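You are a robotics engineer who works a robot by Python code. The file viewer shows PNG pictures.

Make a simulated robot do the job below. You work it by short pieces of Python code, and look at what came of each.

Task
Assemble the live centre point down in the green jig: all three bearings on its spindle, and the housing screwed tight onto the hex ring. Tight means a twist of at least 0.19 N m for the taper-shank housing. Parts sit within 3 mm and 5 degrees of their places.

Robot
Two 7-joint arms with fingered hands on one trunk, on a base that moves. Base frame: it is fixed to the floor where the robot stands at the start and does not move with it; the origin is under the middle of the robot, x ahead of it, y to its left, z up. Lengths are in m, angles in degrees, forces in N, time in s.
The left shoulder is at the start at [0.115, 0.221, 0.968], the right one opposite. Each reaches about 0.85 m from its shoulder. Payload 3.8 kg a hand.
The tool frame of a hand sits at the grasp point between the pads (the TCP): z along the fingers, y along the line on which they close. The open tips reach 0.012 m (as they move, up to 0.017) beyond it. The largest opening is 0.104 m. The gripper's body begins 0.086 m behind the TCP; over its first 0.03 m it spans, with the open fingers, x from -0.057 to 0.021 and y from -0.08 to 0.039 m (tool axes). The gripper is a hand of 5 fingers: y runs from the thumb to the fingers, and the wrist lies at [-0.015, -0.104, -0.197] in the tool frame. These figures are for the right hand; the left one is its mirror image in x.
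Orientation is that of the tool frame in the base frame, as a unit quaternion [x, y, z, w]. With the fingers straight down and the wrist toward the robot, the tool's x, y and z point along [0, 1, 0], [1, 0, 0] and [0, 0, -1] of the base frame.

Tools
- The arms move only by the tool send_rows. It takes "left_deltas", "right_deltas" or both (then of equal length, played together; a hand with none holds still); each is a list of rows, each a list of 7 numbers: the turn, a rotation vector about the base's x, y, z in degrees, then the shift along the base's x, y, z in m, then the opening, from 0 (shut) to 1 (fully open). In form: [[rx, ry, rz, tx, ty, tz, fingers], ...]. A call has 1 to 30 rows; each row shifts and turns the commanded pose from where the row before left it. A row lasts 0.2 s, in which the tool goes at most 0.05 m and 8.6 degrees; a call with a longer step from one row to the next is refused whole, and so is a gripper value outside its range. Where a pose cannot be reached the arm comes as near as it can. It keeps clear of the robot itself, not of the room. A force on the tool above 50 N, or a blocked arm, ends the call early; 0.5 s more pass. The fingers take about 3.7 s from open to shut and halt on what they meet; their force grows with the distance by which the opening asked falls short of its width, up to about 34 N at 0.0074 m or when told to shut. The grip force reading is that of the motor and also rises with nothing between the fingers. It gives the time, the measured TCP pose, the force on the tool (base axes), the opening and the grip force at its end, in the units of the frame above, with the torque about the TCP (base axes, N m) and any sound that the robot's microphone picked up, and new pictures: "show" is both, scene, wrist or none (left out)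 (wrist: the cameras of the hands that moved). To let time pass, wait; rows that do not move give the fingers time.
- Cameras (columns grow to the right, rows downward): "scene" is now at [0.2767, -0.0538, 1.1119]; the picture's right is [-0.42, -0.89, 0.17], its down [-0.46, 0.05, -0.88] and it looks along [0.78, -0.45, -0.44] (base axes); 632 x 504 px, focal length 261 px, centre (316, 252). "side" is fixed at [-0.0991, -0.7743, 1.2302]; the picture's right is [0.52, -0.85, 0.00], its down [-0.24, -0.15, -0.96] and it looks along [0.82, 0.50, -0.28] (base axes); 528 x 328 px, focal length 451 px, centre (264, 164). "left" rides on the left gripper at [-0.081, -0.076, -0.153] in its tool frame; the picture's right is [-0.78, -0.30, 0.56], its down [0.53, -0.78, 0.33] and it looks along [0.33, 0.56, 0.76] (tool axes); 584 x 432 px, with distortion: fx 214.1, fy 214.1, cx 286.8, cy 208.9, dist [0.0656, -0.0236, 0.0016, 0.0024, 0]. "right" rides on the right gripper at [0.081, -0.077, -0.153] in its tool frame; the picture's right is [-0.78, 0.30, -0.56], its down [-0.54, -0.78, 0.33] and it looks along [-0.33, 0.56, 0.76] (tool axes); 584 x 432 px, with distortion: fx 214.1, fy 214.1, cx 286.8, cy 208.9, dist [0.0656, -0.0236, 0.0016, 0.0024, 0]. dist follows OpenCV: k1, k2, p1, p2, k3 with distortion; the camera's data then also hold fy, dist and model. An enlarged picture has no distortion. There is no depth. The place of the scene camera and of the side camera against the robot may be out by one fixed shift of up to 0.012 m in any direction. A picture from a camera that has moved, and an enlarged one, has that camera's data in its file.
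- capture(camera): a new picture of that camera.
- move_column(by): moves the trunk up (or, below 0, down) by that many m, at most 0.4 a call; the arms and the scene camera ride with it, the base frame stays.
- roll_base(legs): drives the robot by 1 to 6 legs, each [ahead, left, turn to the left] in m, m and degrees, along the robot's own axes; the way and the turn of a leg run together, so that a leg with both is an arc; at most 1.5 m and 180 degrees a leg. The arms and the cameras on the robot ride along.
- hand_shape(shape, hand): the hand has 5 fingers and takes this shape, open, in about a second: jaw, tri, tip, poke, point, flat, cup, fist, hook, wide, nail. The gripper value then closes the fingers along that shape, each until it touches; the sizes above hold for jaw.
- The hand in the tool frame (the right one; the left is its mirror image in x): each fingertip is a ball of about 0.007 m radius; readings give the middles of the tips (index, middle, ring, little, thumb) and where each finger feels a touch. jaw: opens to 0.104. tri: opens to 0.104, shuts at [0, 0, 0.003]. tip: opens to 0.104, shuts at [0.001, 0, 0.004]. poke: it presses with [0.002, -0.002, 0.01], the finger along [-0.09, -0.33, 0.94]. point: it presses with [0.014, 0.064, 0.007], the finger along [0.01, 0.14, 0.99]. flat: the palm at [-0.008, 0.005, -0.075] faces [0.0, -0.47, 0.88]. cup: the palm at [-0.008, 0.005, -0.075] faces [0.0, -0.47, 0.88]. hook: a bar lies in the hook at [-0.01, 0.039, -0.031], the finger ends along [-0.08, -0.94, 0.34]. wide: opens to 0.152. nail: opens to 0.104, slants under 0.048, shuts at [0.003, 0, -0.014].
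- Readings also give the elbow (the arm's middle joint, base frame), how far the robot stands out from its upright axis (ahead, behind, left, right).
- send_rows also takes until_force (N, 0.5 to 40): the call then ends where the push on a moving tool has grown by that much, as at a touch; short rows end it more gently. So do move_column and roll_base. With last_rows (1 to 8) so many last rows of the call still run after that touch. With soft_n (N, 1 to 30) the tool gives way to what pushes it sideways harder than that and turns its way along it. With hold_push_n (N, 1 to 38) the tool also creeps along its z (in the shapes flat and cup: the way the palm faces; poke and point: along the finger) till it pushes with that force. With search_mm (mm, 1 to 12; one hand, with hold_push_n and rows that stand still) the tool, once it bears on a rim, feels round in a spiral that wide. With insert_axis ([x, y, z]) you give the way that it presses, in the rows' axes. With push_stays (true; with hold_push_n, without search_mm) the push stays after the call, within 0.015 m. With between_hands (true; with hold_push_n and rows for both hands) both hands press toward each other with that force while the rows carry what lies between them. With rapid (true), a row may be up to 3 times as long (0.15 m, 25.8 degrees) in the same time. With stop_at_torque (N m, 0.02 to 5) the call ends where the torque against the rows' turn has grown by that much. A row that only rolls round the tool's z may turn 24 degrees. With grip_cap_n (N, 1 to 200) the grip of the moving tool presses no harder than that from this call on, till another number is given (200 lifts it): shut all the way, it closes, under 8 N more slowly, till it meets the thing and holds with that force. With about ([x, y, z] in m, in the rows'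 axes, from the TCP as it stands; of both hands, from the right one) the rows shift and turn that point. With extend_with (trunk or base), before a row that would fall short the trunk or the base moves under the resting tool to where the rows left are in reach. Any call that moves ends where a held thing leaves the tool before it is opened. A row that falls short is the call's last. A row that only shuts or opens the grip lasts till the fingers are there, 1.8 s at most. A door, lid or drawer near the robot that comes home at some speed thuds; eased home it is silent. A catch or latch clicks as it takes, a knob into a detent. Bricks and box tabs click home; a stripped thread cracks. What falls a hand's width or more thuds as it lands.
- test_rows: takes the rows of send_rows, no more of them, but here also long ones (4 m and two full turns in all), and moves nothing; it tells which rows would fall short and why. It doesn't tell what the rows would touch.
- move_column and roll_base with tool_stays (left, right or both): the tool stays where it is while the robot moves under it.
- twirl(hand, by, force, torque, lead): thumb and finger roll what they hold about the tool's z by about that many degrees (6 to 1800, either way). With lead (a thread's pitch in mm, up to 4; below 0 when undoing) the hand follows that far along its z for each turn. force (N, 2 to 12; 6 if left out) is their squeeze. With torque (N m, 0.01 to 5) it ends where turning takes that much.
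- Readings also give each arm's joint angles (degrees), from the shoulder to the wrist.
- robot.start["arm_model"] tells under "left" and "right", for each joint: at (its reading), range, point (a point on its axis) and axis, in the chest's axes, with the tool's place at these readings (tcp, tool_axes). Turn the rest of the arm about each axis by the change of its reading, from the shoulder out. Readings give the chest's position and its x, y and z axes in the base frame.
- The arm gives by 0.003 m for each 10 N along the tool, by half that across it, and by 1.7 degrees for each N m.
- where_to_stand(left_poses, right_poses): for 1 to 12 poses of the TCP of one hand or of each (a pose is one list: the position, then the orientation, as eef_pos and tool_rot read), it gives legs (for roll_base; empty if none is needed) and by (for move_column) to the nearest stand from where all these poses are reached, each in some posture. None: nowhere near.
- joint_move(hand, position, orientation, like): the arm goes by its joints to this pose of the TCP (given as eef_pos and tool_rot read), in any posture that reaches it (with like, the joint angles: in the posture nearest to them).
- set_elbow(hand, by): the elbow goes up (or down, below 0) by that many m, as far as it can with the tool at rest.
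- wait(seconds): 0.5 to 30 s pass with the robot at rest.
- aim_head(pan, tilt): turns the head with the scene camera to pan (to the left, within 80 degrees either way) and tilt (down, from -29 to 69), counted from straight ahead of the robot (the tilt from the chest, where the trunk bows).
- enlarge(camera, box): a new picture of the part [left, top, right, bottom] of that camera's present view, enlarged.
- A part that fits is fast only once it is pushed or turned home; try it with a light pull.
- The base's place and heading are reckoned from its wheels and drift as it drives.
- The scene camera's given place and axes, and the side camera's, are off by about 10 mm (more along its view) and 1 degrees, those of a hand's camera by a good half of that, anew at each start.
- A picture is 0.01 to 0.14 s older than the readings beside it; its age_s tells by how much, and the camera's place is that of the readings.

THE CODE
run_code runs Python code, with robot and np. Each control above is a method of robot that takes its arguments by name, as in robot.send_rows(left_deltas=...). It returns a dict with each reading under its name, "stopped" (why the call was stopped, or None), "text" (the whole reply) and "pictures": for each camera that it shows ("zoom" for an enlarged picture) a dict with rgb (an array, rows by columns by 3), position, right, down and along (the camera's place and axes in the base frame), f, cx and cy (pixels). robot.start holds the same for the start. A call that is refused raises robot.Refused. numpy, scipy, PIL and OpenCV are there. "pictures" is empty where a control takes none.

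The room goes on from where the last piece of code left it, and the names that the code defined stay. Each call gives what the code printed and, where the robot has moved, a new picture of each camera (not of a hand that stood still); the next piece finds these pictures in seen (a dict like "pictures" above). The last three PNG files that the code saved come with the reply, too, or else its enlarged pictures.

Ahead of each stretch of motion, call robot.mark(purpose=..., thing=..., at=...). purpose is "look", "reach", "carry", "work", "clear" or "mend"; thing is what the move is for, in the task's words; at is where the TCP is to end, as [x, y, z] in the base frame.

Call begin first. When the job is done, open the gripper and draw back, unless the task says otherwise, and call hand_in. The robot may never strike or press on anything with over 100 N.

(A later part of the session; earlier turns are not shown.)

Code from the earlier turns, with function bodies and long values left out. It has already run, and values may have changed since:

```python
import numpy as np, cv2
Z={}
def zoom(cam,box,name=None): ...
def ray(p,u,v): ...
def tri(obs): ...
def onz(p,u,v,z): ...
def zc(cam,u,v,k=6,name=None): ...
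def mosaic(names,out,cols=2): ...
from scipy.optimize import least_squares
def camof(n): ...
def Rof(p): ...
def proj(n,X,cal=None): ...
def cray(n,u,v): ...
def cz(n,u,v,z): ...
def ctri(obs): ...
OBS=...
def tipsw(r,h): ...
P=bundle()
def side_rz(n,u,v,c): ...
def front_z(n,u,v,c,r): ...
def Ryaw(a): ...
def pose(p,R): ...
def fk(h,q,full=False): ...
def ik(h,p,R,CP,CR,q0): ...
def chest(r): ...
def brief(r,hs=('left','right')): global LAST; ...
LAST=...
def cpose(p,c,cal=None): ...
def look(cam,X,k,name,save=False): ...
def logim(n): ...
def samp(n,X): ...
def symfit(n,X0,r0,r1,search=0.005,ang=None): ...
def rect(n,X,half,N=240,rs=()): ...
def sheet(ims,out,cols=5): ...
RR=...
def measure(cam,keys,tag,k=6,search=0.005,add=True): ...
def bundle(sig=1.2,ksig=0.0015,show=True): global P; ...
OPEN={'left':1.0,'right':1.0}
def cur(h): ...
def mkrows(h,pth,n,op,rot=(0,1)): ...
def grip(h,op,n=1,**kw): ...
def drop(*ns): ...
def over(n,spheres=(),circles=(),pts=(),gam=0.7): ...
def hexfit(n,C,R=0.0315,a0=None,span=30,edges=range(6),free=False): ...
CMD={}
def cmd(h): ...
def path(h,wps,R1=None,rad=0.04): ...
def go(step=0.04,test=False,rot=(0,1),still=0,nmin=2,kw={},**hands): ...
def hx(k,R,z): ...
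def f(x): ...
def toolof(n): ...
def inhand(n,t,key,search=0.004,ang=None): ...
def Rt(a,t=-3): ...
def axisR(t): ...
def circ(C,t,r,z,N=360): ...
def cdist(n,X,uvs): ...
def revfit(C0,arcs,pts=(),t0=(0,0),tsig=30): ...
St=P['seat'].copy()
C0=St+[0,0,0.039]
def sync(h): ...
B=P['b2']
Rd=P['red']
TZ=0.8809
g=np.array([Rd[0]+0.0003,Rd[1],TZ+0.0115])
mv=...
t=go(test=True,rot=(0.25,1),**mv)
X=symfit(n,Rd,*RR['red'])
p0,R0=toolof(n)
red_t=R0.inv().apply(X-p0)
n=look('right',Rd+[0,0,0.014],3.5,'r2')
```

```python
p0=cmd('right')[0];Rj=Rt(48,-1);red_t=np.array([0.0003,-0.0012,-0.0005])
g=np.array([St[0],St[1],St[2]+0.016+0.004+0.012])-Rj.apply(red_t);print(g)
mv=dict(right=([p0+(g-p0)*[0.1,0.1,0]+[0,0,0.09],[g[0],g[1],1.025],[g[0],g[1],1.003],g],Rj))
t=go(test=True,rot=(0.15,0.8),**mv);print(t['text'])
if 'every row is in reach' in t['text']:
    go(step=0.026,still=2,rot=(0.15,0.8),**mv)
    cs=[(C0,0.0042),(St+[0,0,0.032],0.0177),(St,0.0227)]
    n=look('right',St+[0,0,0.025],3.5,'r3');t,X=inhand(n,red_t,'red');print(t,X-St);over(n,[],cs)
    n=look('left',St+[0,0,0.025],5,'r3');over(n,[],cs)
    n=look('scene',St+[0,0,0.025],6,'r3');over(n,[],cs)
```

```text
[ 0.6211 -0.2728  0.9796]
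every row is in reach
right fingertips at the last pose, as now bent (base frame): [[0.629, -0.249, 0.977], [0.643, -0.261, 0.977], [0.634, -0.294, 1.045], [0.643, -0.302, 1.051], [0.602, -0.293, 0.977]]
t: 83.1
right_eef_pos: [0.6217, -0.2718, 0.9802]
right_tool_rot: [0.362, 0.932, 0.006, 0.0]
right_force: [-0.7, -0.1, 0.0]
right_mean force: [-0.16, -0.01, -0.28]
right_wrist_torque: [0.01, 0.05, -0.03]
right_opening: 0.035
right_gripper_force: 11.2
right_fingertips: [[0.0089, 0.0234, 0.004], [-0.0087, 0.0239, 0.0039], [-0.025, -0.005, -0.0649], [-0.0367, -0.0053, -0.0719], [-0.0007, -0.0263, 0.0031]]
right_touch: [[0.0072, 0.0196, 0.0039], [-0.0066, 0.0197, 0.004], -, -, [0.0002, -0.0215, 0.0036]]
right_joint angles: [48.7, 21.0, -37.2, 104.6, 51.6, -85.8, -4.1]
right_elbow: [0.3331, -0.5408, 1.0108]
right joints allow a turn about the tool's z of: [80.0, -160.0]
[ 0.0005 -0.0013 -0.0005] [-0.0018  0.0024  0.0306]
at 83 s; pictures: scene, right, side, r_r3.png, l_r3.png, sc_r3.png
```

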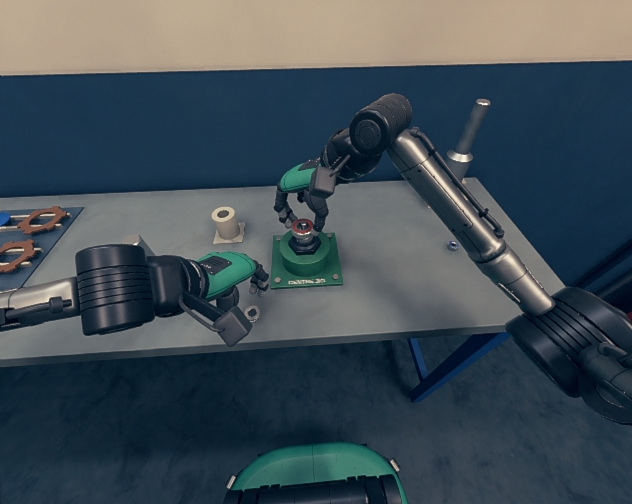

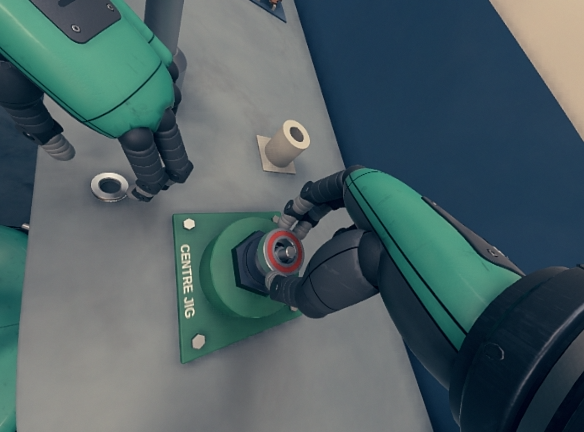

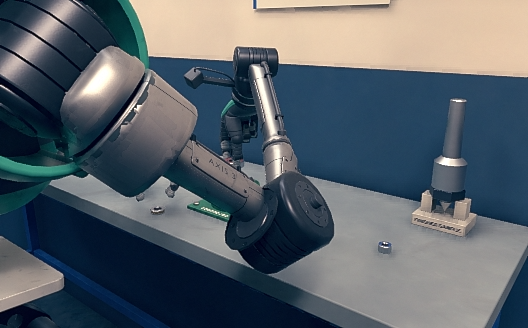

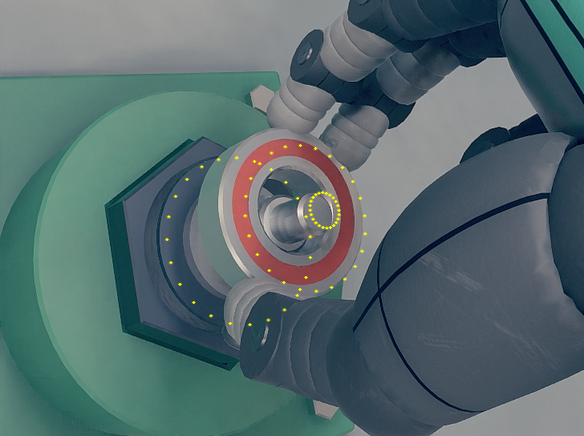

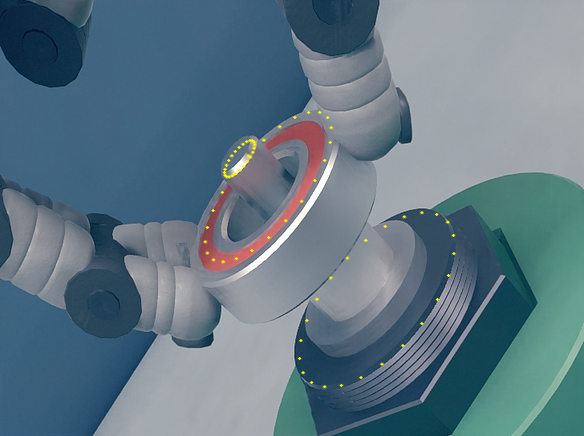

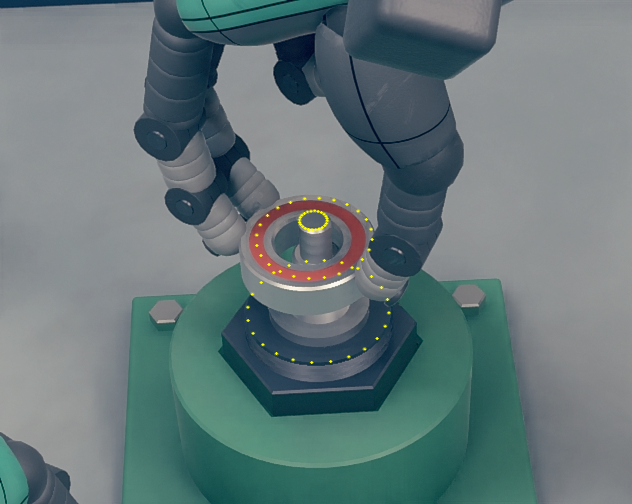

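```python
def sealpts(n,col,near):
    im=cv2.GaussianBlur(Z[n]['rgb'].astype(np.float32),(0,0),0.7)
    if col=='red': v=im[...,0]-(im[...,1]+im[...,2])/2
    else: v=im[...,2]-im[...,0]
    q=proj(n,near).astype(np.int32);roi=cv2.fillConvexPoly(np.zeros(v.shape,np.uint8),cv2.convexHull(q),1)>0
    hi=np.percentile(v[roi],93);lo=np.percentile(v[roi],30)
    m=((v>(hi+lo)/2)&roi).astype(np.uint8);m=cv2.morphologyEx(m,cv2.MORPH_OPEN,np.ones((2,2),np.uint8))
    k,lab,st,_=cv2.connectedComponentsWithStats(m);m=np.isin(lab,[i for i in range(1,k) if st[i,4]>0.15*st[1:,4].max()]).astype(np.uint8)
    pts=np.vstack(cv2.findContours(m,cv2.RETR_EXTERNAL,cv2.CHAIN_APPROX_NONE)[0]);hull=cv2.convexHull(pts)
    pts=np.array([p for p in pts[:,0] if abs(cv2.pointPolygonTest(hull,(float(p[0]),float(p[1])),True))<1.0],float)+0.5
    pts=pts+0.5*(pts-pts.mean(0))/np.linalg.norm(pts-pts.mean(0),axis=1)[:,None]
    return pts[::max(1,len(pts)//50)]
def sealfit(ref,col,X0,r0,refX):
    D={n:sealpts(n,col,circ(X0,(0,0),r0*1.35,0,40))-(np.array(uv)-proj(n,refX)[0]) for n,uv in ref.items()}
    def f(x):
        r=[]
        for n,p in D.items(): r+=cdist(n,circ(X0+x[:3]*1e-3,x[3:5],x[5]*1e-3,0),p)
        return r
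    s=least_squares(f,[0,0,0,0,0,r0*1e3],loss='soft_l1');print('offset',s.x[:3].round(2),'lean',s.x[3:5].round(2),'r',s.x[5].round(2),'rms',np.std(s.fun).round(2));return s.x
x=sealfit({'r_r3':(321,210),'l_r3':(239,155),'sc_r3':(313,220)},'red',St+[0,0,0.032],0.0177,C0)
for n in('r_r3','l_r3','sc_r3'): print(proj(n,C0))
def crop(n,X,h=40,k=5):
    u,v=np.round(proj(n,X)[0]).astype(int);im=Z[n]['rgb'][v-h:v+h,u-h:u+h];im=cv2.resize((255*(im/255.)**0.7).astype(np.uint8),None,fx=k,fy=k,interpolation=cv2.INTER_CUBIC)
    for a,b in (proj(n,circ(X,(0,0),0.0042,0,16))-[u-h,v-h])*k: cv2.circle(im,(int(a),int(b)),1,(255,255,0),-1)
    return im
sheet([crop(n,C0) for n in('r_r3','l_r3','sc_r3')],'m',3)
```

```text
offset [-1.12  2.05 -0.53] lean [ 0.8 -0.2] r 17.87 rms 1.76
[[324.7781 210.2292]]
[[239.5436 158.8426]]
[[313.4124 220.4294]]
at 83 s; pictures: m.png
```

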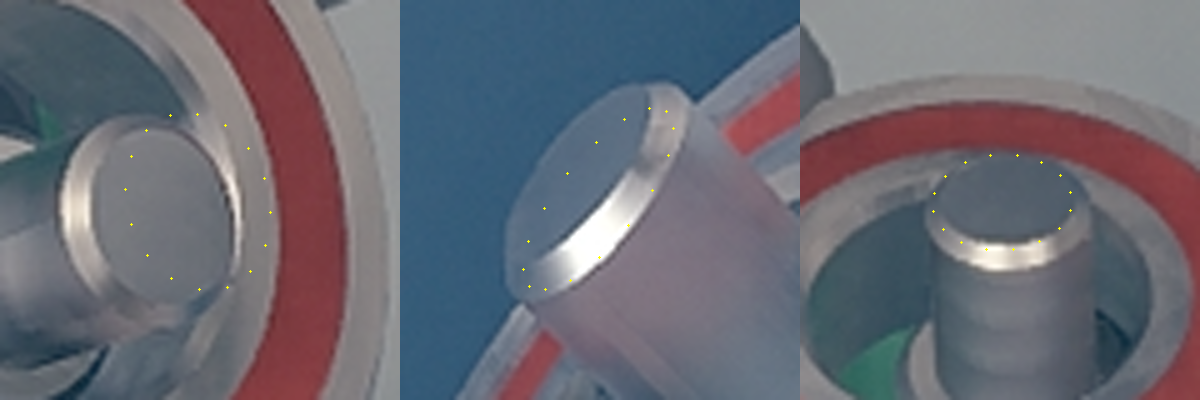

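```python
x=sealfit({'r_r3':(317.6,213.0),'l_r3':(235.5,154.2),'sc_r3':(314.2,219.6)},'red',St+[0,0,0.032],0.0177,C0)
go(step=0.002,nmin=3,still=1,right=([cmd('right')[0]+[-x[0]*1e-3,-x[1]*1e-3,-0.0025]],None))
for cam,k in(('right',3.5),('left',5),('scene',6)): n=look(cam,St+[0,0,0.025],k,'r4');print(n,proj(n,C0))
sheet([crop(n,C0) for n in('r_r4','l_r4','sc_r4')],'m',3)
```

```text
offset [ 0.4   2.22 -1.55] lean [ 0.66 -0.3 ] r 17.92 rms 0.85
t: 84.0
right_eef_pos: [0.6196, -0.2743, 0.9775]
right_tool_rot: [0.362, 0.932, 0.006, 0.0]
right_force: [-0.4, -0.1, -0.2]
right_wrist_torque: [-0.02, 0.01, 0.0]
right_opening: 0.035
right_gripper_force: 11.2
right_fingertips: [[0.0089, 0.0234, 0.004], [-0.0087, 0.0239, 0.0039], [-0.025, -0.005, -0.0649], [-0.0367, -0.0053, -0.0719], [-0.0007, -0.0263, 0.0031]]
right_touch: [[0.0076, 0.018, 0.0036], [-0.006, 0.0196, 0.0032], -, -, [0.0003, -0.0207, 0.0025]]
right_joint angles: [48.2, 21.6, -37.0, 104.9, 51.8, -85.5, -4.5]
right_elbow: [0.3323, -0.5402, 1.0107]
right joints allow a turn about the tool's z of: [80.0, -160.0]
r_r4 [[324.8485 208.0079]]
l_r4 [[239.4476 158.9128]]
sc_r4 [[313.1434 220.3593]]
at 84 s; pictures: scene, right, side, m.png
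```

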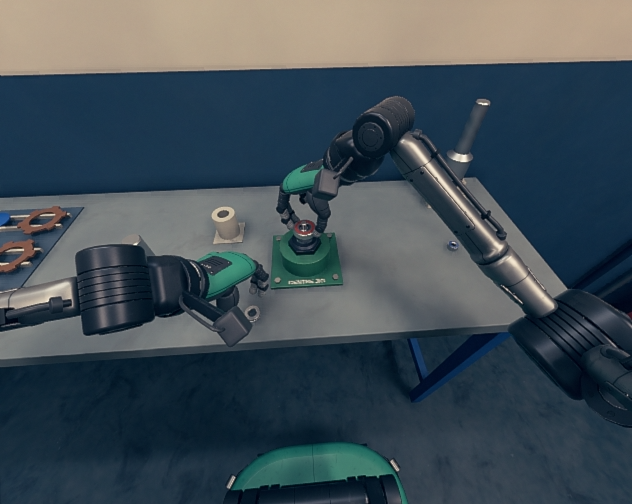

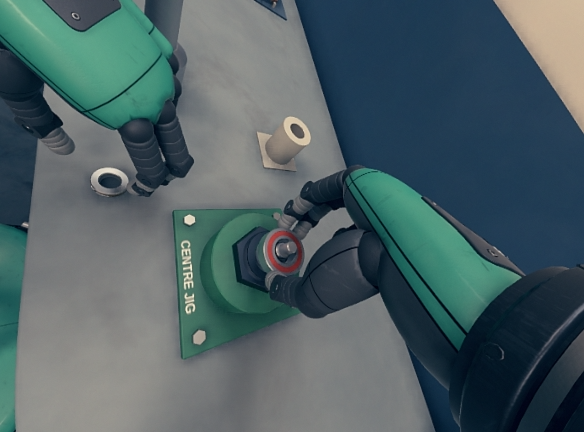

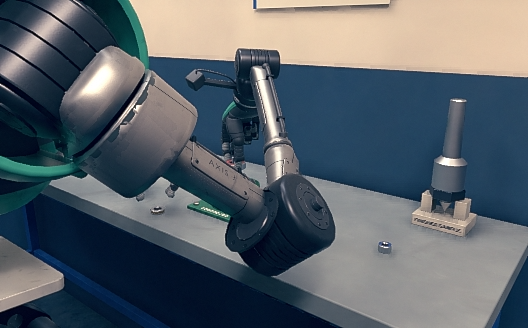

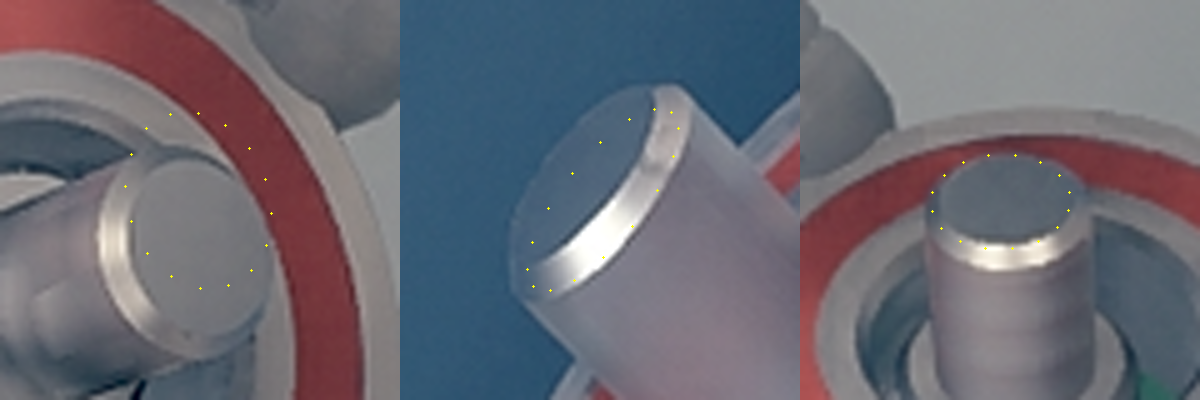

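```python
x=sealfit({'r_r4':(325.4,217.8),'l_r4':(235.5,154.3),'sc_r4':(314.3,219.5)},'red',St+[0,0,0.029],0.0179,C0)
if np.hypot(*x[:2])<1.2:
    p0=cmd('right')[0];d=np.array([-x[0]*0.7e-3,-x[1]*0.7e-3,0])
    go(step=0.003,kw=dict(until_force=4),right=([p0+d+[0,0,-0.001],p0+d+[0,0,-0.0155]],None))
    cs=[(C0,0.0042),(St+[0,0,0.016],0.0179),(St,0.0227)]
    for cam,k in(('right',3.5),('left',5),('scene',6)): n=look(cam,St+[0,0,0.025],k,'r5');over(n,[],cs)
```

```text
offset [-0.34 -1.27 -1.43] lean [ 0.85 -0.25] r 17.93 rms 0.81
at 84 s; pictures: none, as the robot has not moved
```

```python
p0=cmd('right')[0];d=np.array([0.0002,0.0009,0])
go(step=0.003,kw=dict(until_force=4),right=([p0+d+[0,0,-0.0005],p0+d+[0,0,-0.0155]],None))
cs=[(C0,0.0042),(St+[0,0,0.016],0.0179),(St,0.0227)]
for cam,k in(('right',3.5),('left',5),('scene',6)): n=look(cam,St+[0,0,0.025],k,'r5');over(n,[],cs)
```

```text
t: 86.4
right_eef_pos: [0.6189, -0.2744, 0.966]
right_tool_rot: [0.362, 0.932, 0.006, 0.0]
right_force: [-0.4, 0.9, 0.7]
right_wrist_torque: [0.0, 0.0, -0.02]
right_opening: 0.0358
right_gripper_force: 10.8
right_fingertips: [[0.0089, 0.0234, 0.004], [-0.0087, 0.0239, 0.0039], [-0.0244, -0.004, -0.0642], [-0.0367, -0.0053, -0.0719], [0.0002, -0.0265, 0.0025]]
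right_touch: [[0.008, 0.0197, 0.0037], [-0.0073, 0.0194, 0.0039], -, -, [0.0, -0.0206, 0.003]]
right_joint angles: [46.9, 21.8, -37.5, 104.6, 51.0, -83.9, -5.1]
right_elbow: [0.3269, -0.538, 1.011]
right joints allow a turn about the tool's z of: [80.0, -160.0]
stopped in row 9 (right hand): the force on the tool changed by as much as was asked; the commanded pose now lies on the row's line, as far along as the tool got
at 86 s; pictures: scene, right, side, r_r5.png, l_r5.png, sc_r5.png
```

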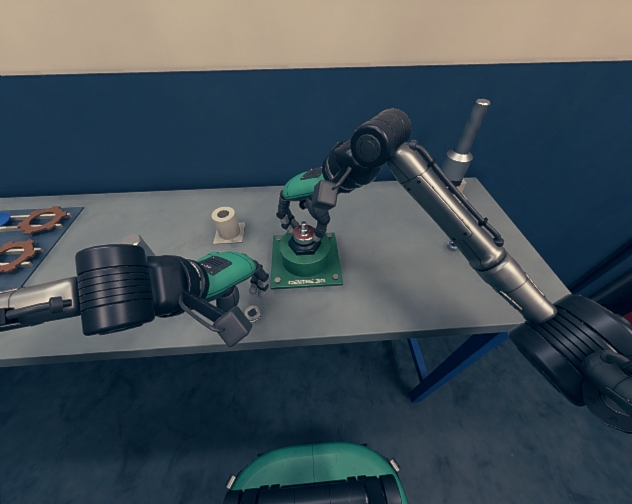

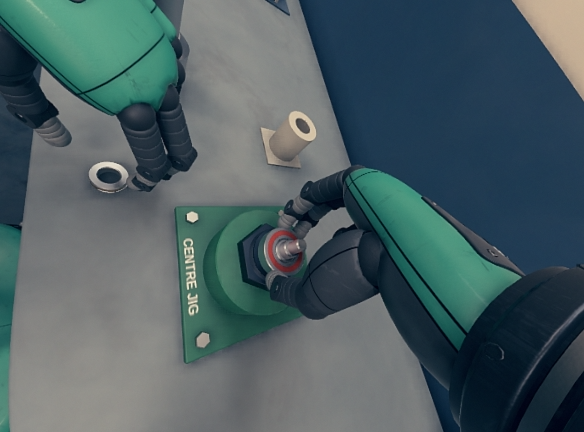

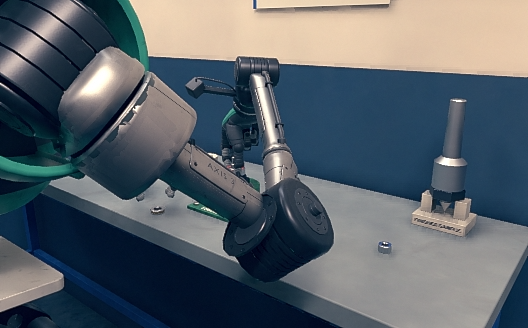

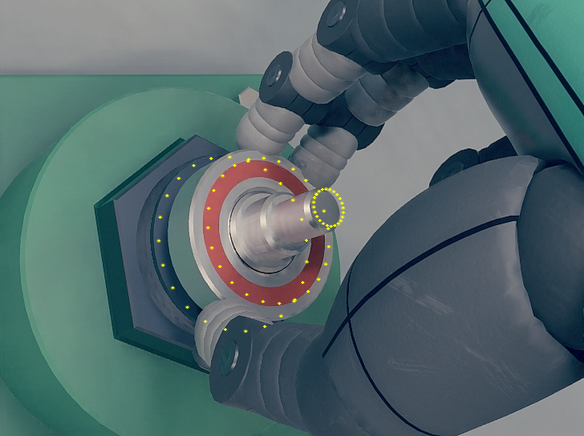

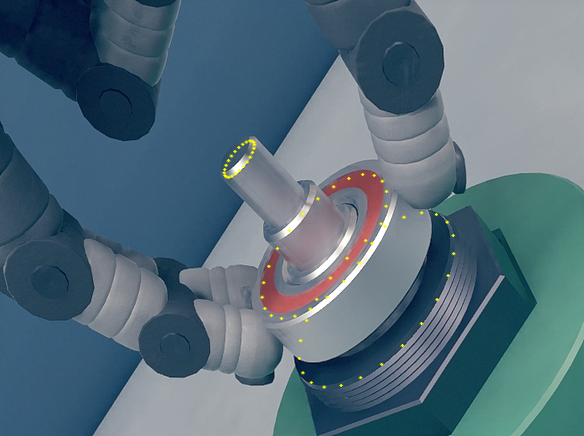

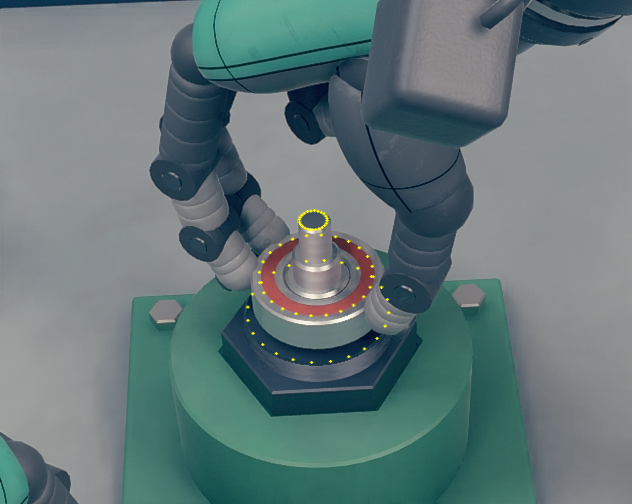

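```python
sync('right');Bl=P['blue']
robot.mark(purpose='clear',thing='red bearing',at=[Bl[0],Bl[1],0.92])
grip('right',0.54,1)
p0=cmd('right')[0];gl=np.array([B[0]+0.0002,B[1],TZ+0.0155])-Ryaw(-35).apply([0,0.0008,0])
mv=dict(right=([p0+[0,0,0.035],p0+[0,0,0.06],[Bl[0],Bl[1],0.99],[Bl[0],Bl[1],0.92]],Rt(15,-1.5),0.32),left=([gl],Rt(-35,-1.5),0.35))
t=go(test=True,rot=(0.25,1),**mv);print(t['text'])
if 'every row is in reach' in t['text']:
    robot.mark(purpose='reach',thing='thrust bearing',at=[gl[0],gl[1],TZ+0.0103])
    _mk=mkrows
    def mkrows(h,pth,n,op,rot=(0,1)):
        rows=_mk(h,pth,n,op,rot)
        if op is not None and op<OPEN[h]:
            for r_ in rows[:int(n*rot[0]*1.3)]: r_[6]=OPEN[h]
        return rows
    go(step=0.036,rot=(0.25,1),**mv)
    n=look('left',B,4,'t0');X=symfit(n,B,*RR['b2']);p0,R0=toolof(n);print(R0.inv().apply(X-p0),X-B,p0);over(n,tipsw(LAST,'left')[[0,1,4]],[(X,0.0131)])
```

```text
commanded [ 0.6204 -0.2746  0.9645] measured [ 0.6189 -0.2744  0.966 ]
t: 88.2
right_eef_pos: [0.6189, -0.2743, 0.9655]
right_tool_rot: [0.362, 0.932, 0.006, 0.0]
right_force: [0.4, -0.3, -0.1]
right_mean force: [0.04, 0.04, 0.54]
right_wrist_torque: [0.02, 0.06, 0.01]
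right_opening: 0.0548
right_gripper_force: 0.0
right_fingertips: [[0.0089, 0.0341, 0.0038], [-0.0089, 0.034, 0.0041], [-0.0251, -0.0066, -0.057], [-0.0371, -0.0077, -0.0632], [-0.0002, -0.0355, 0.003]]
right_joint angles: [46.8, 21.8, -37.6, 104.6, 51.0, -83.9, -5.1]
right_elbow: [0.3269, -0.538, 1.011]
right joints allow a turn about the tool's z of: [80.0, -160.0]
every row is in reach
left fingertips at the last pose, as now bent (base frame): [[0.531, -0.181, 0.893], [0.541, -0.168, 0.893], [0.52, -0.133, 0.952], [0.526, -0.124, 0.958], [0.489, -0.142, 0.893]]
right fingertips at the last pose, as now bent (base frame): [[0.618, -0.575, 0.917], [0.624, -0.592, 0.917], [0.586, -0.619, 0.977], [0.588, -0.631, 0.983], [0.553, -0.602, 0.916]]
t: 92.4
left_eef_pos: [0.5129, -0.1598, 0.8965]
left_tool_rot: [0.888, 0.46, 0.005, 0.013]
left_force: [-0.2, -0.4, 0.9]
left_wrist_torque: [0.0, 0.0, 0.0]
left_opening: 0.0363
left_gripper_force: 0.1
left_fingertips: [[-0.0085, 0.0251, 0.0039], [0.0093, 0.026, 0.0039], [0.0248, -0.0072, -0.0568], [0.0363, -0.0081, -0.0622], [-0.0008, -0.0261, 0.0035]]
left_joint angles: [70.0, 61.9, -88.2, 137.9, 34.8, -61.5, 58.3]
left_elbow: [0.3686, 0.2386, 1.1296]
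right_eef_pos: [0.5877, -0.5922, 0.9207]
right_tool_rot: [0.609, 0.793, 0.01, 0.01]
right_force: [0.3, -0.1, -0.8]
right_wrist_torque: [-0.02, 0.02, 0.0]
right_opening: 0.0329
right_gripper_force: 0.1
right_fingertips: [[0.0101, 0.0235, 0.004], [-0.0087, 0.0242, 0.0032], [-0.0246, -0.0066, -0.0551], [-0.037, -0.0071, -0.0608], [0.0001, -0.0245, 0.0021]]
right_joint angles: [15.0, 48.0, 0.3, 107.6, 57.1, -73.2, -8.2]
right_elbow: [0.1692, -0.6473, 1.0119]
left joints allow a turn about the tool's z of: [220.0, -110.0]
right joints allow a turn about the tool's z of: [90.0, -170.0]
[0.0006 0.0018 0.0061] [ 0.001  -0.0011  0.    ] [ 0.5131 -0.1599  0.8961]
at 92 s; pictures: scene, right, left, side, l_t0.png
```

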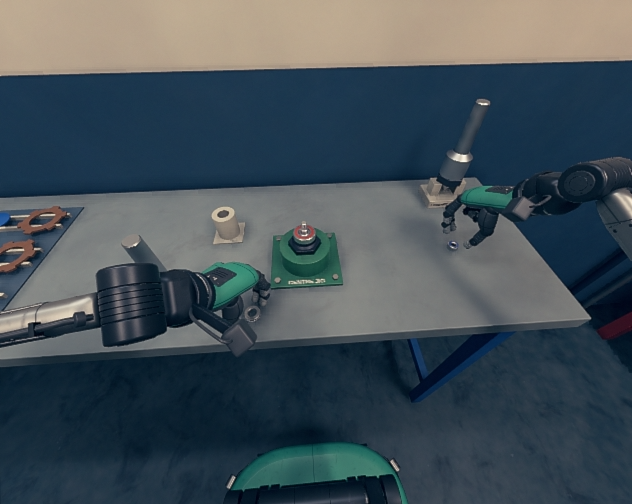

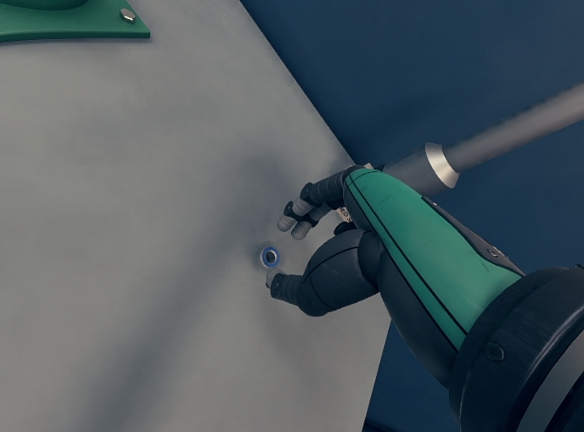

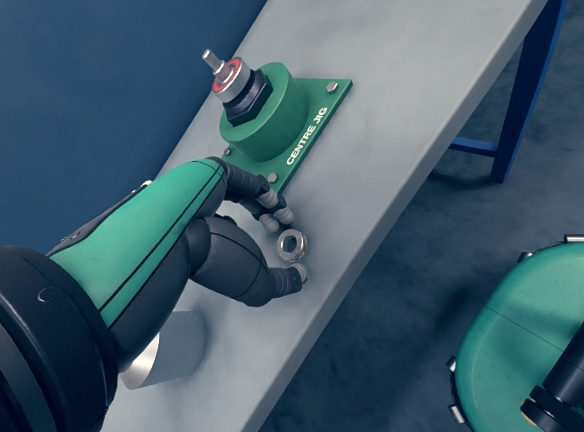

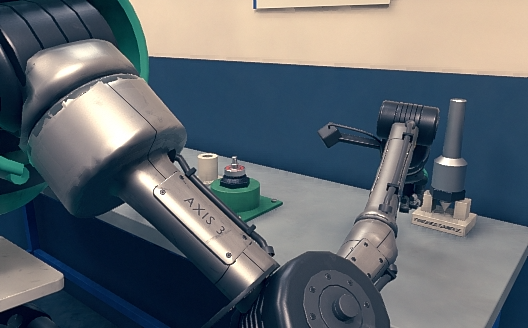

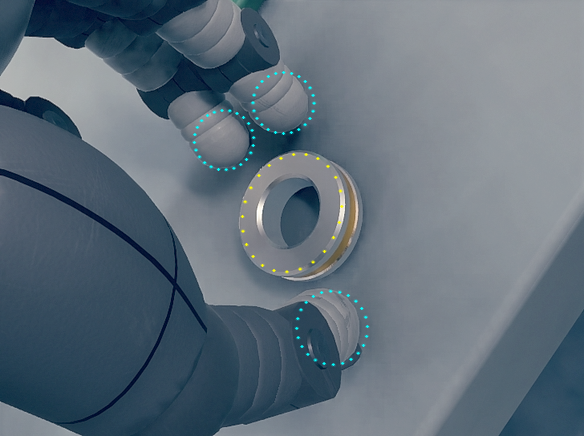

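```python
g=cmd('left')[0]+[0.0006,0,0];g[2]=TZ+0.0103
go(step=0.003,nmin=3,still=1,left=([g],None,0.31))
grip('left',0.0,2,grip_cap_n=8)
n=look('left',B,4,'t1');X=symfit(n,B,*RR['b2']);p0,R0=toolof(n);b2_t=R0.inv().apply(X-p0);print(b2_t,X-B,p0,tipsw(LAST,'left')[[0,1,4]]);over(n,[],[(X,0.0131)]);
```

```text
t: 93.4
left_eef_pos: [0.5133, -0.1603, 0.8923]
left_tool_rot: [0.888, 0.46, 0.005, 0.013]
left_force: [1.0, -1.4, 4.1]
left_wrist_torque: [0.01, 0.06, 0.0]
left_opening: 0.0326
left_gripper_force: 0.0
left_fingertips: [[-0.0082, 0.0226, 0.004], [0.0092, 0.0233, 0.0027], [0.0251, -0.0066, -0.0553], [0.0363, -0.0081, -0.0622], [0.0, -0.0227, 0.0029]]
left_touch: [-, -, -, -, [-0.0043, -0.0251, 0.0121]]
left_joint angles: [69.5, 61.6, -88.4, 137.3, 34.2, -61.1, 58.3]
left_elbow: [0.3717, 0.2359, 1.1312]
left joints allow a turn about the tool's z of: [220.0, -110.0]
t: 95.1
left_eef_pos: [0.5129, -0.1599, 0.8922]
left_tool_rot: [0.888, 0.459, 0.006, 0.012]
left_force: [-0.1, -0.8, 3.5]
left_mean force: [-0.71, 0.4, 4.52]
left_wrist_torque: [0.0, 0.02, 0.02]
left_opening: 0.0222
left_gripper_force: 8.3
left_fingertips: [[-0.0077, 0.0165, 0.0036], [0.0087, 0.0181, 0.0032], [0.024, -0.0064, -0.0621], [0.0353, -0.0077, -0.0659], [0.0006, -0.0183, 0.0025]]
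left_touch: [[-0.0068, 0.0127, 0.0044], [0.0061, 0.0128, 0.0051], -, -, [-0.0013, -0.0152, 0.0053]]
left_joint angles: [69.5, 61.6, -88.4, 137.4, 34.2, -61.1, 58.3]
left_elbow: [0.3706, 0.2384, 1.1287]
left joints allow a turn about the tool's z of: [220.0, -110.0]
[0.0009 0.0007 0.0028] [-0.0002  0.0006  0.    ] [ 0.5126 -0.1592  0.8929] [[ 0.522  -0.1758  0.889 ]
 [ 0.5328 -0.1633  0.8895]
 [ 0.4984 -0.1489  0.8892]]
at 95 s; pictures: scene, left, side, l_t1.png
```

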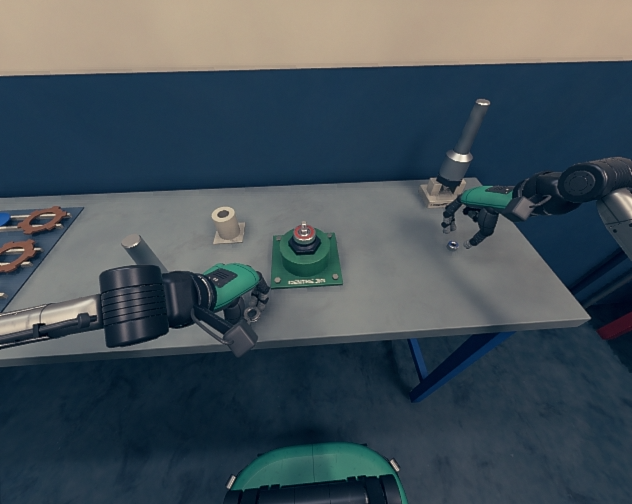

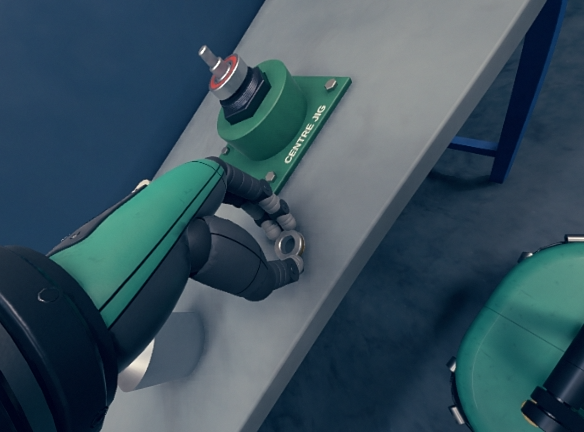

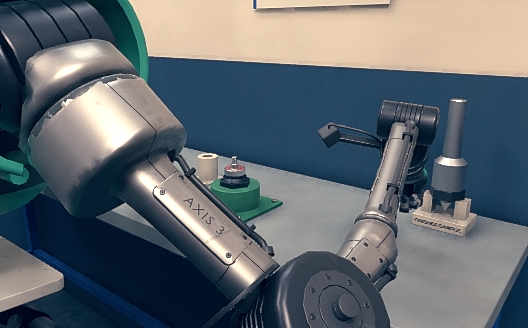

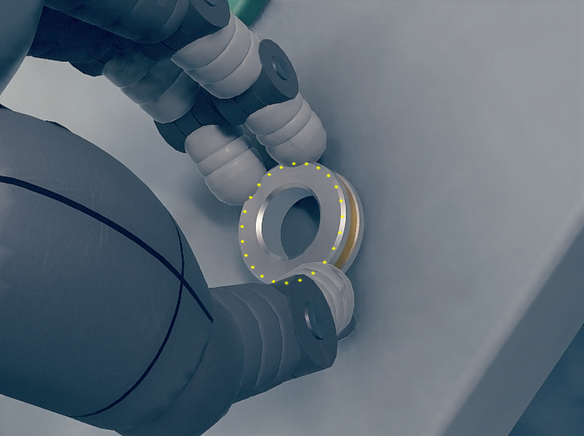

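```python
robot.mark(purpose='carry',thing='thrust bearing',at=[St[0],St[1],0.976])
go(step=0.004,still=4,left=([cmd('left')[0]+[0,0,0.009]],None))
n=look('left',B+[0,0,0.008],4,'t2');t,X=inhand(n,b2_t,'b2');print(t,b2_t,X);over(n,[],[(X,0.0131)])
n=look('scene',B+[0,0,0.008],8,'t2');over(n,[],[(X,0.0131)]);
```

```text
t: 96.8
left_eef_pos: [0.5124, -0.1587, 0.9011]
left_tool_rot: [0.888, 0.459, 0.006, 0.011]
left_force: [0.7, -0.6, 0.3]
left_mean force: [0.1, -0.23, -0.03]
left_wrist_torque: [-0.02, -0.01, 0.02]
left_opening: 0.0206
left_gripper_force: 7.6
left_fingertips: [[-0.0082, 0.0139, 0.0033], [0.0092, 0.0176, 0.0033], [0.025, -0.0046, -0.0655], [0.0363, -0.0057, -0.0711], [-0.0013, -0.0161, 0.0021]]
left_touch: [[-0.0046, 0.0133, 0.0108], [0.0058, 0.0164, 0.0112], -, -, [0.0004, -0.0098, 0.004]]
left_joint angles: [70.2, 61.8, -87.6, 138.2, 35.6, -62.1, 58.1]
left_elbow: [0.3707, 0.238, 1.1296]
left joints allow a turn about the tool's z of: [220.0, -110.0]
[ 0.0002 -0.0005  0.0028] [0.0009 0.0007 0.0028] [ 0.5127 -0.1595  0.8966]
at 97 s; pictures: scene, left, side, l_t2.png, sc_t2.png
```

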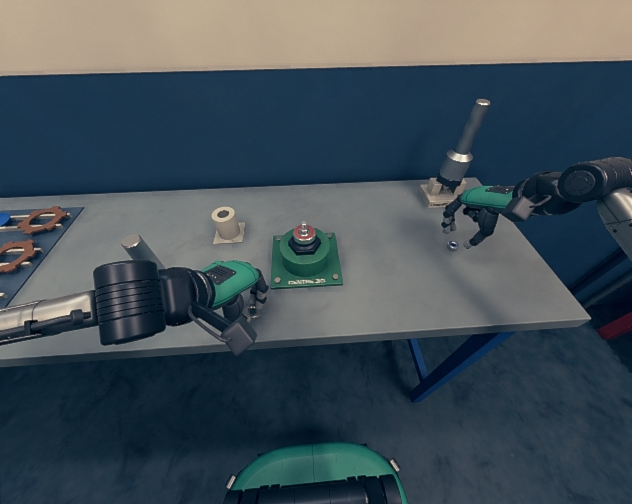

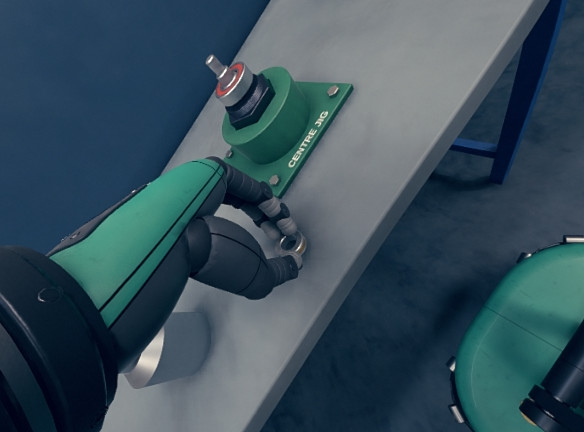

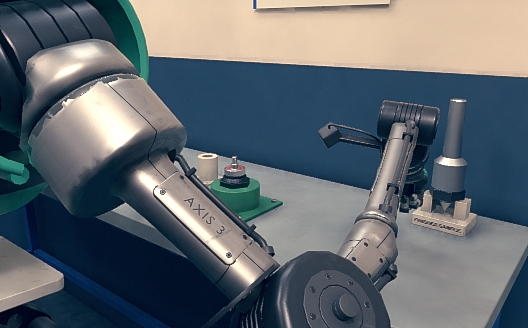

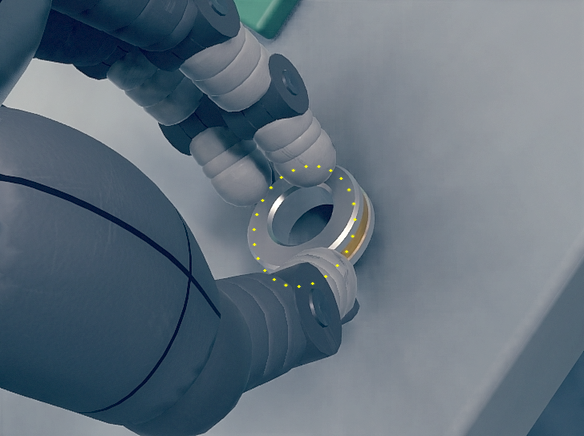

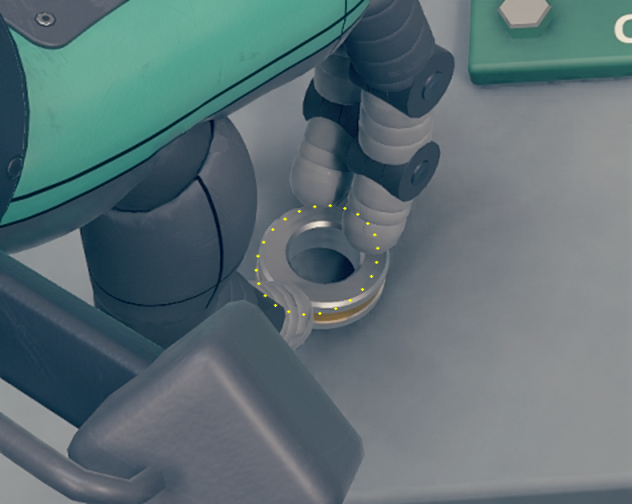

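```python
robot.mark(purpose='mend',thing='thrust bearing',at=[B[0],B[1],0.885])
p0=cmd('left')[0]
r=robot.send_rows(left_deltas=[[0,0,0,0,0,0,0.36],[0,0,0,0,0,0.004,0.36],[0,0,0,0,0,0.008,0.36],[0,0,0,0,0,0.004,0.36]]);CMD['left']=(p0+[0,0,0.016],cmd('left')[1])
r=robot.hand_shape(shape='nail',hand='left');OPEN['left']=1.0;brief(r,['left'])
n=look('left',B,4,'t3');X=symfit(n,B,*RR['b2'],search=0.008);print(X-B);over(n,[],[(X,0.0131)])
n=look('scene',B,6,'t3');X2=symfit(n,B,*RR['b2'],search=0.008);print(X2-B);over(n,[],[(X2,0.0131)]);
```

```text
t: 99.9
left_eef_pos: [0.5121, -0.1591, 0.9163]
left_tool_rot: [0.888, 0.46, 0.006, 0.013]
left_force: [0.0, -0.4, 0.4]
left_wrist_torque: [-0.01, -0.01, 0.0]
left_opening: 0.0957
left_gripper_force: 0.0
left_fingertips: [[-0.001, 0.0569, 0.0025], [0.0091, -0.0051, -0.0428], [0.0249, -0.0068, -0.0551], [0.036, -0.0078, -0.062], [-0.0002, -0.0587, 0.0023]]
left_joint angles: [71.7, 62.2, -86.0, 139.3, 38.6, -63.5, 57.4]
left_elbow: [0.3718, 0.2369, 1.1354]
[ 0.0004 -0.0019  0.    ]
[ 0.0005 -0.0005  0.    ]
at 102 s; pictures: scene, left, side, l_t3.png, sc_t3.png
```

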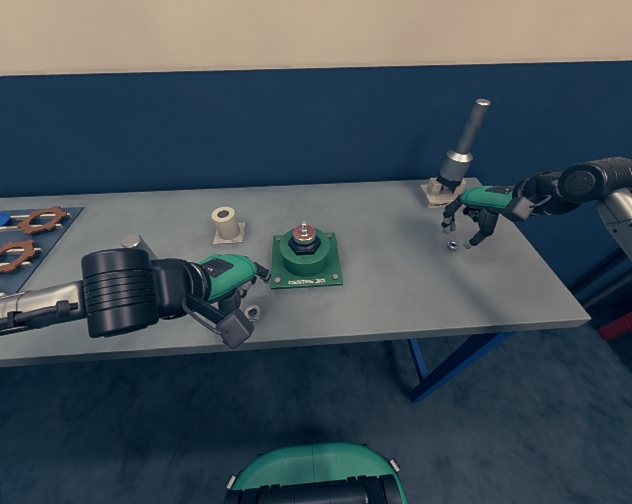

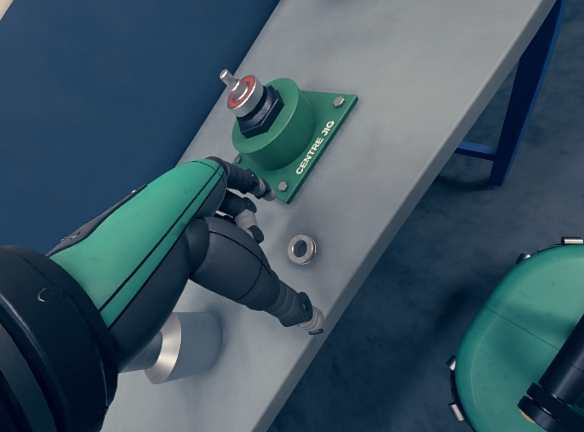

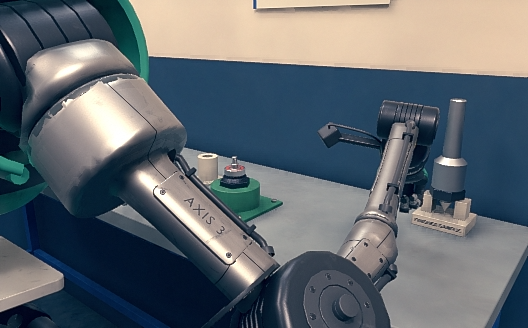

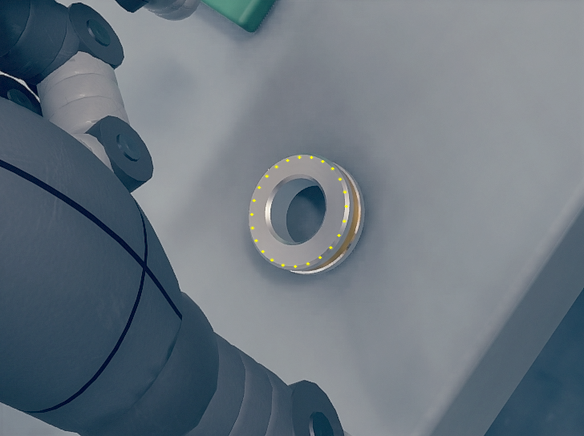

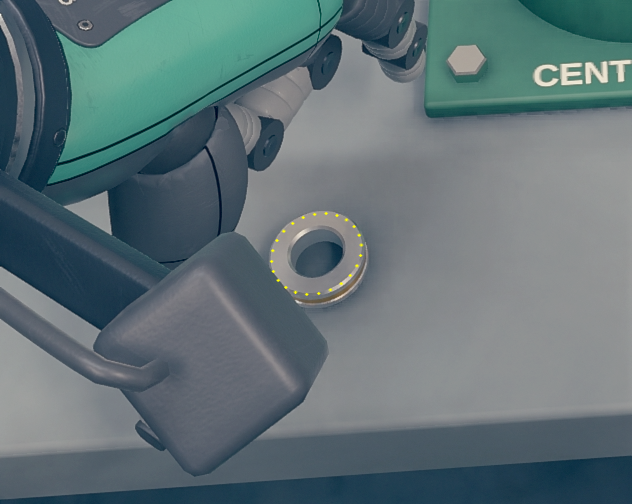

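```python
B=B+np.array([0.0004,-0.0011,0])
go(step=0.004,nmin=8,still=6,left=([[B[0],B[1],0.904]],Ryaw(-35),0.38))
print(tipsw(LAST,'left')[[0,4]])
n=look('left',B+[0,0,0.01],3,'t4');X=symfit(n,B,*RR['b2']);p0,R0=toolof(n);print(R0.inv().apply(X-p0),X-B,p0);over(n,tipsw(LAST,'left')[[0,4]],[(X,0.0131)])
n=look('scene',B+[0,0,0.01],6,'t4');over(n,tipsw(LAST,'left')[[0,4]]);
```

```text
t: 106.7
left_eef_pos: [0.5134, -0.1605, 0.905]
left_tool_rot: [0.888, 0.459, -0.002, 0.001]
left_force: [-0.2, -0.5, -0.3]
left_mean force: [-0.1, -0.09, 0.0]
left_wrist_torque: [0.03, 0.0, 0.01]
left_opening: 0.0403
left_gripper_force: 0.1
left_fingertips: [[-0.0023, 0.0273, -0.0125], [0.0066, -0.0045, -0.0475], [0.0249, -0.0068, -0.0551], [0.036, -0.0078, -0.062], [-0.0014, -0.0281, -0.0144]]
left_joint angles: [70.9, 60.8, -86.6, 137.4, 38.8, -63.6, 56.9]
left_elbow: [0.3744, 0.2343, 1.1292]
left joints allow a turn about the tool's z of: [220.0, -110.0]
[[ 0.5344 -0.1781  0.9175]
 [ 0.4897 -0.1453  0.9194]]
[0.0021 0.0014 0.0133] [0.0014 0.0001 0.    ] [ 0.5136 -0.1614  0.9035]
at 107 s; pictures: scene, left, side, l_t4.png, sc_t4.png
```

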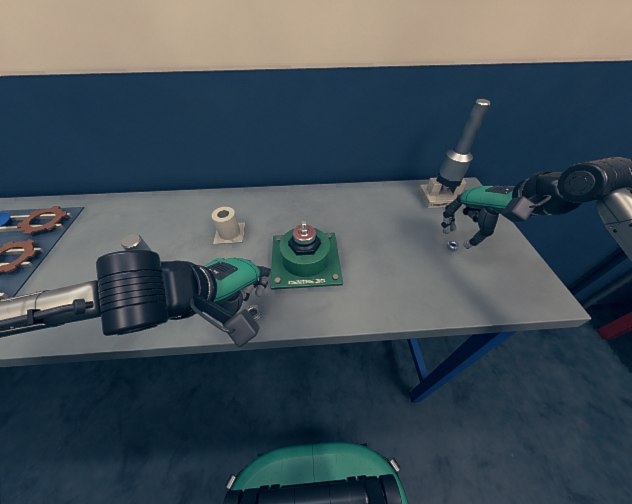

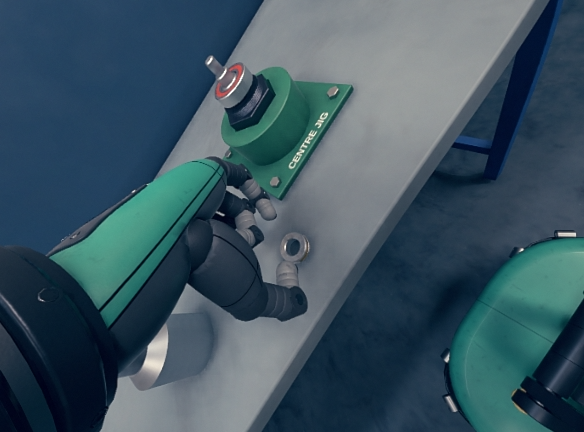

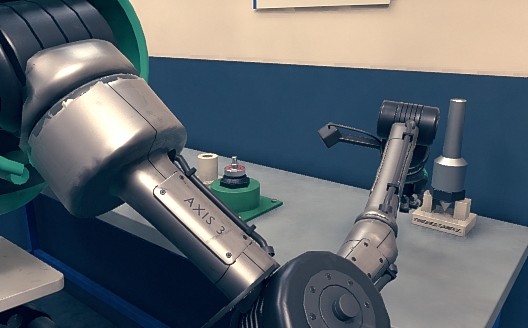

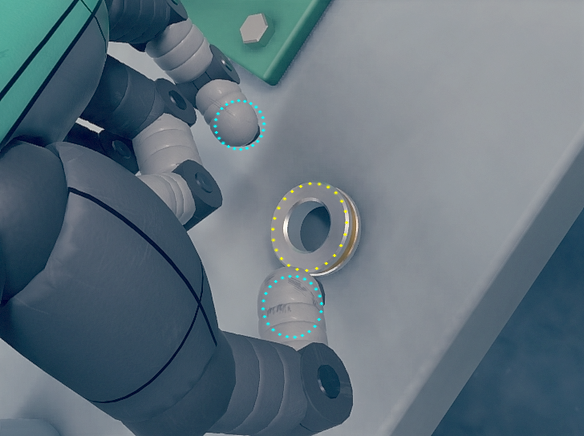

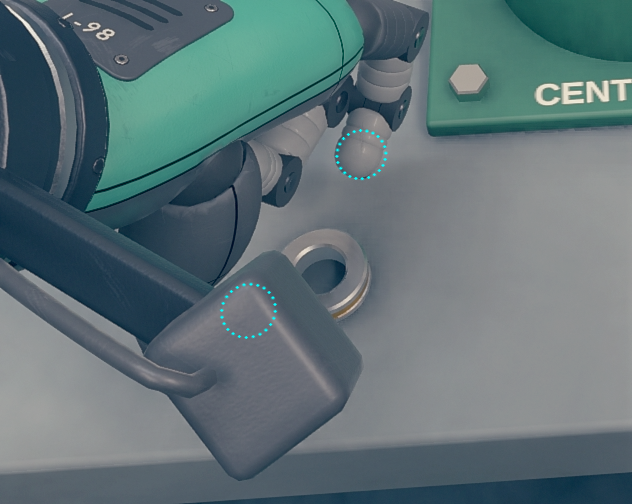

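```python
g=np.array([0.5158,-0.1588,0.8725])
robot.mark(purpose='reach',thing='thrust bearing',at=list(g))
go(step=0.005,kw=dict(until_force=2.5),left=([g+[0,0,0.018],g],None,0.38))
print(tipsw(LAST,'left')[[0,4]])
n=look('left',B,3,'t5');X=symfit(n,B,*RR['b2']);p0,R0=toolof(n);print(R0.inv().apply(X-p0),X-B,p0);over(n,tipsw(LAST,'left')[[0,4]],[(X,0.0131)])
n=look('scene',B,6,'t5');over(n,tipsw(LAST,'left')[[0,4]]);
```

```text
t: 109.2
left_eef_pos: [0.5128, -0.1573, 0.8743]
left_tool_rot: [0.888, 0.459, -0.001, 0.001]
left_force: [0.3, -0.2, 2.7]
left_wrist_torque: [0.0, -0.05, 0.0]
left_opening: 0.0408
left_gripper_force: 0.1
left_fingertips: [[-0.0017, 0.0277, -0.0136], [0.0066, -0.0045, -0.0475], [0.0249, -0.0068, -0.0551], [0.036, -0.0078, -0.062], [-0.002, -0.0274, -0.0151]]
left_touch: [[-0.0043, 0.0243, -0.0061], -, -, -, -]
left_joint angles: [67.1, 60.3, -88.5, 135.0, 33.3, -60.6, 57.6]
left_elbow: [0.3702, 0.2327, 1.12]
left joints allow a turn about the tool's z of: [220.0, -110.0]
[[ 0.5344 -0.1747  0.8879]
 [ 0.4893 -0.143   0.8894]]
[ 0.0003  0.0021 -0.0174] [ 0.0008 -0.0007  0.    ] [ 0.5133 -0.1604  0.8727]
at 109 s; pictures: scene, left, side, l_t5.png, sc_t5.png
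```

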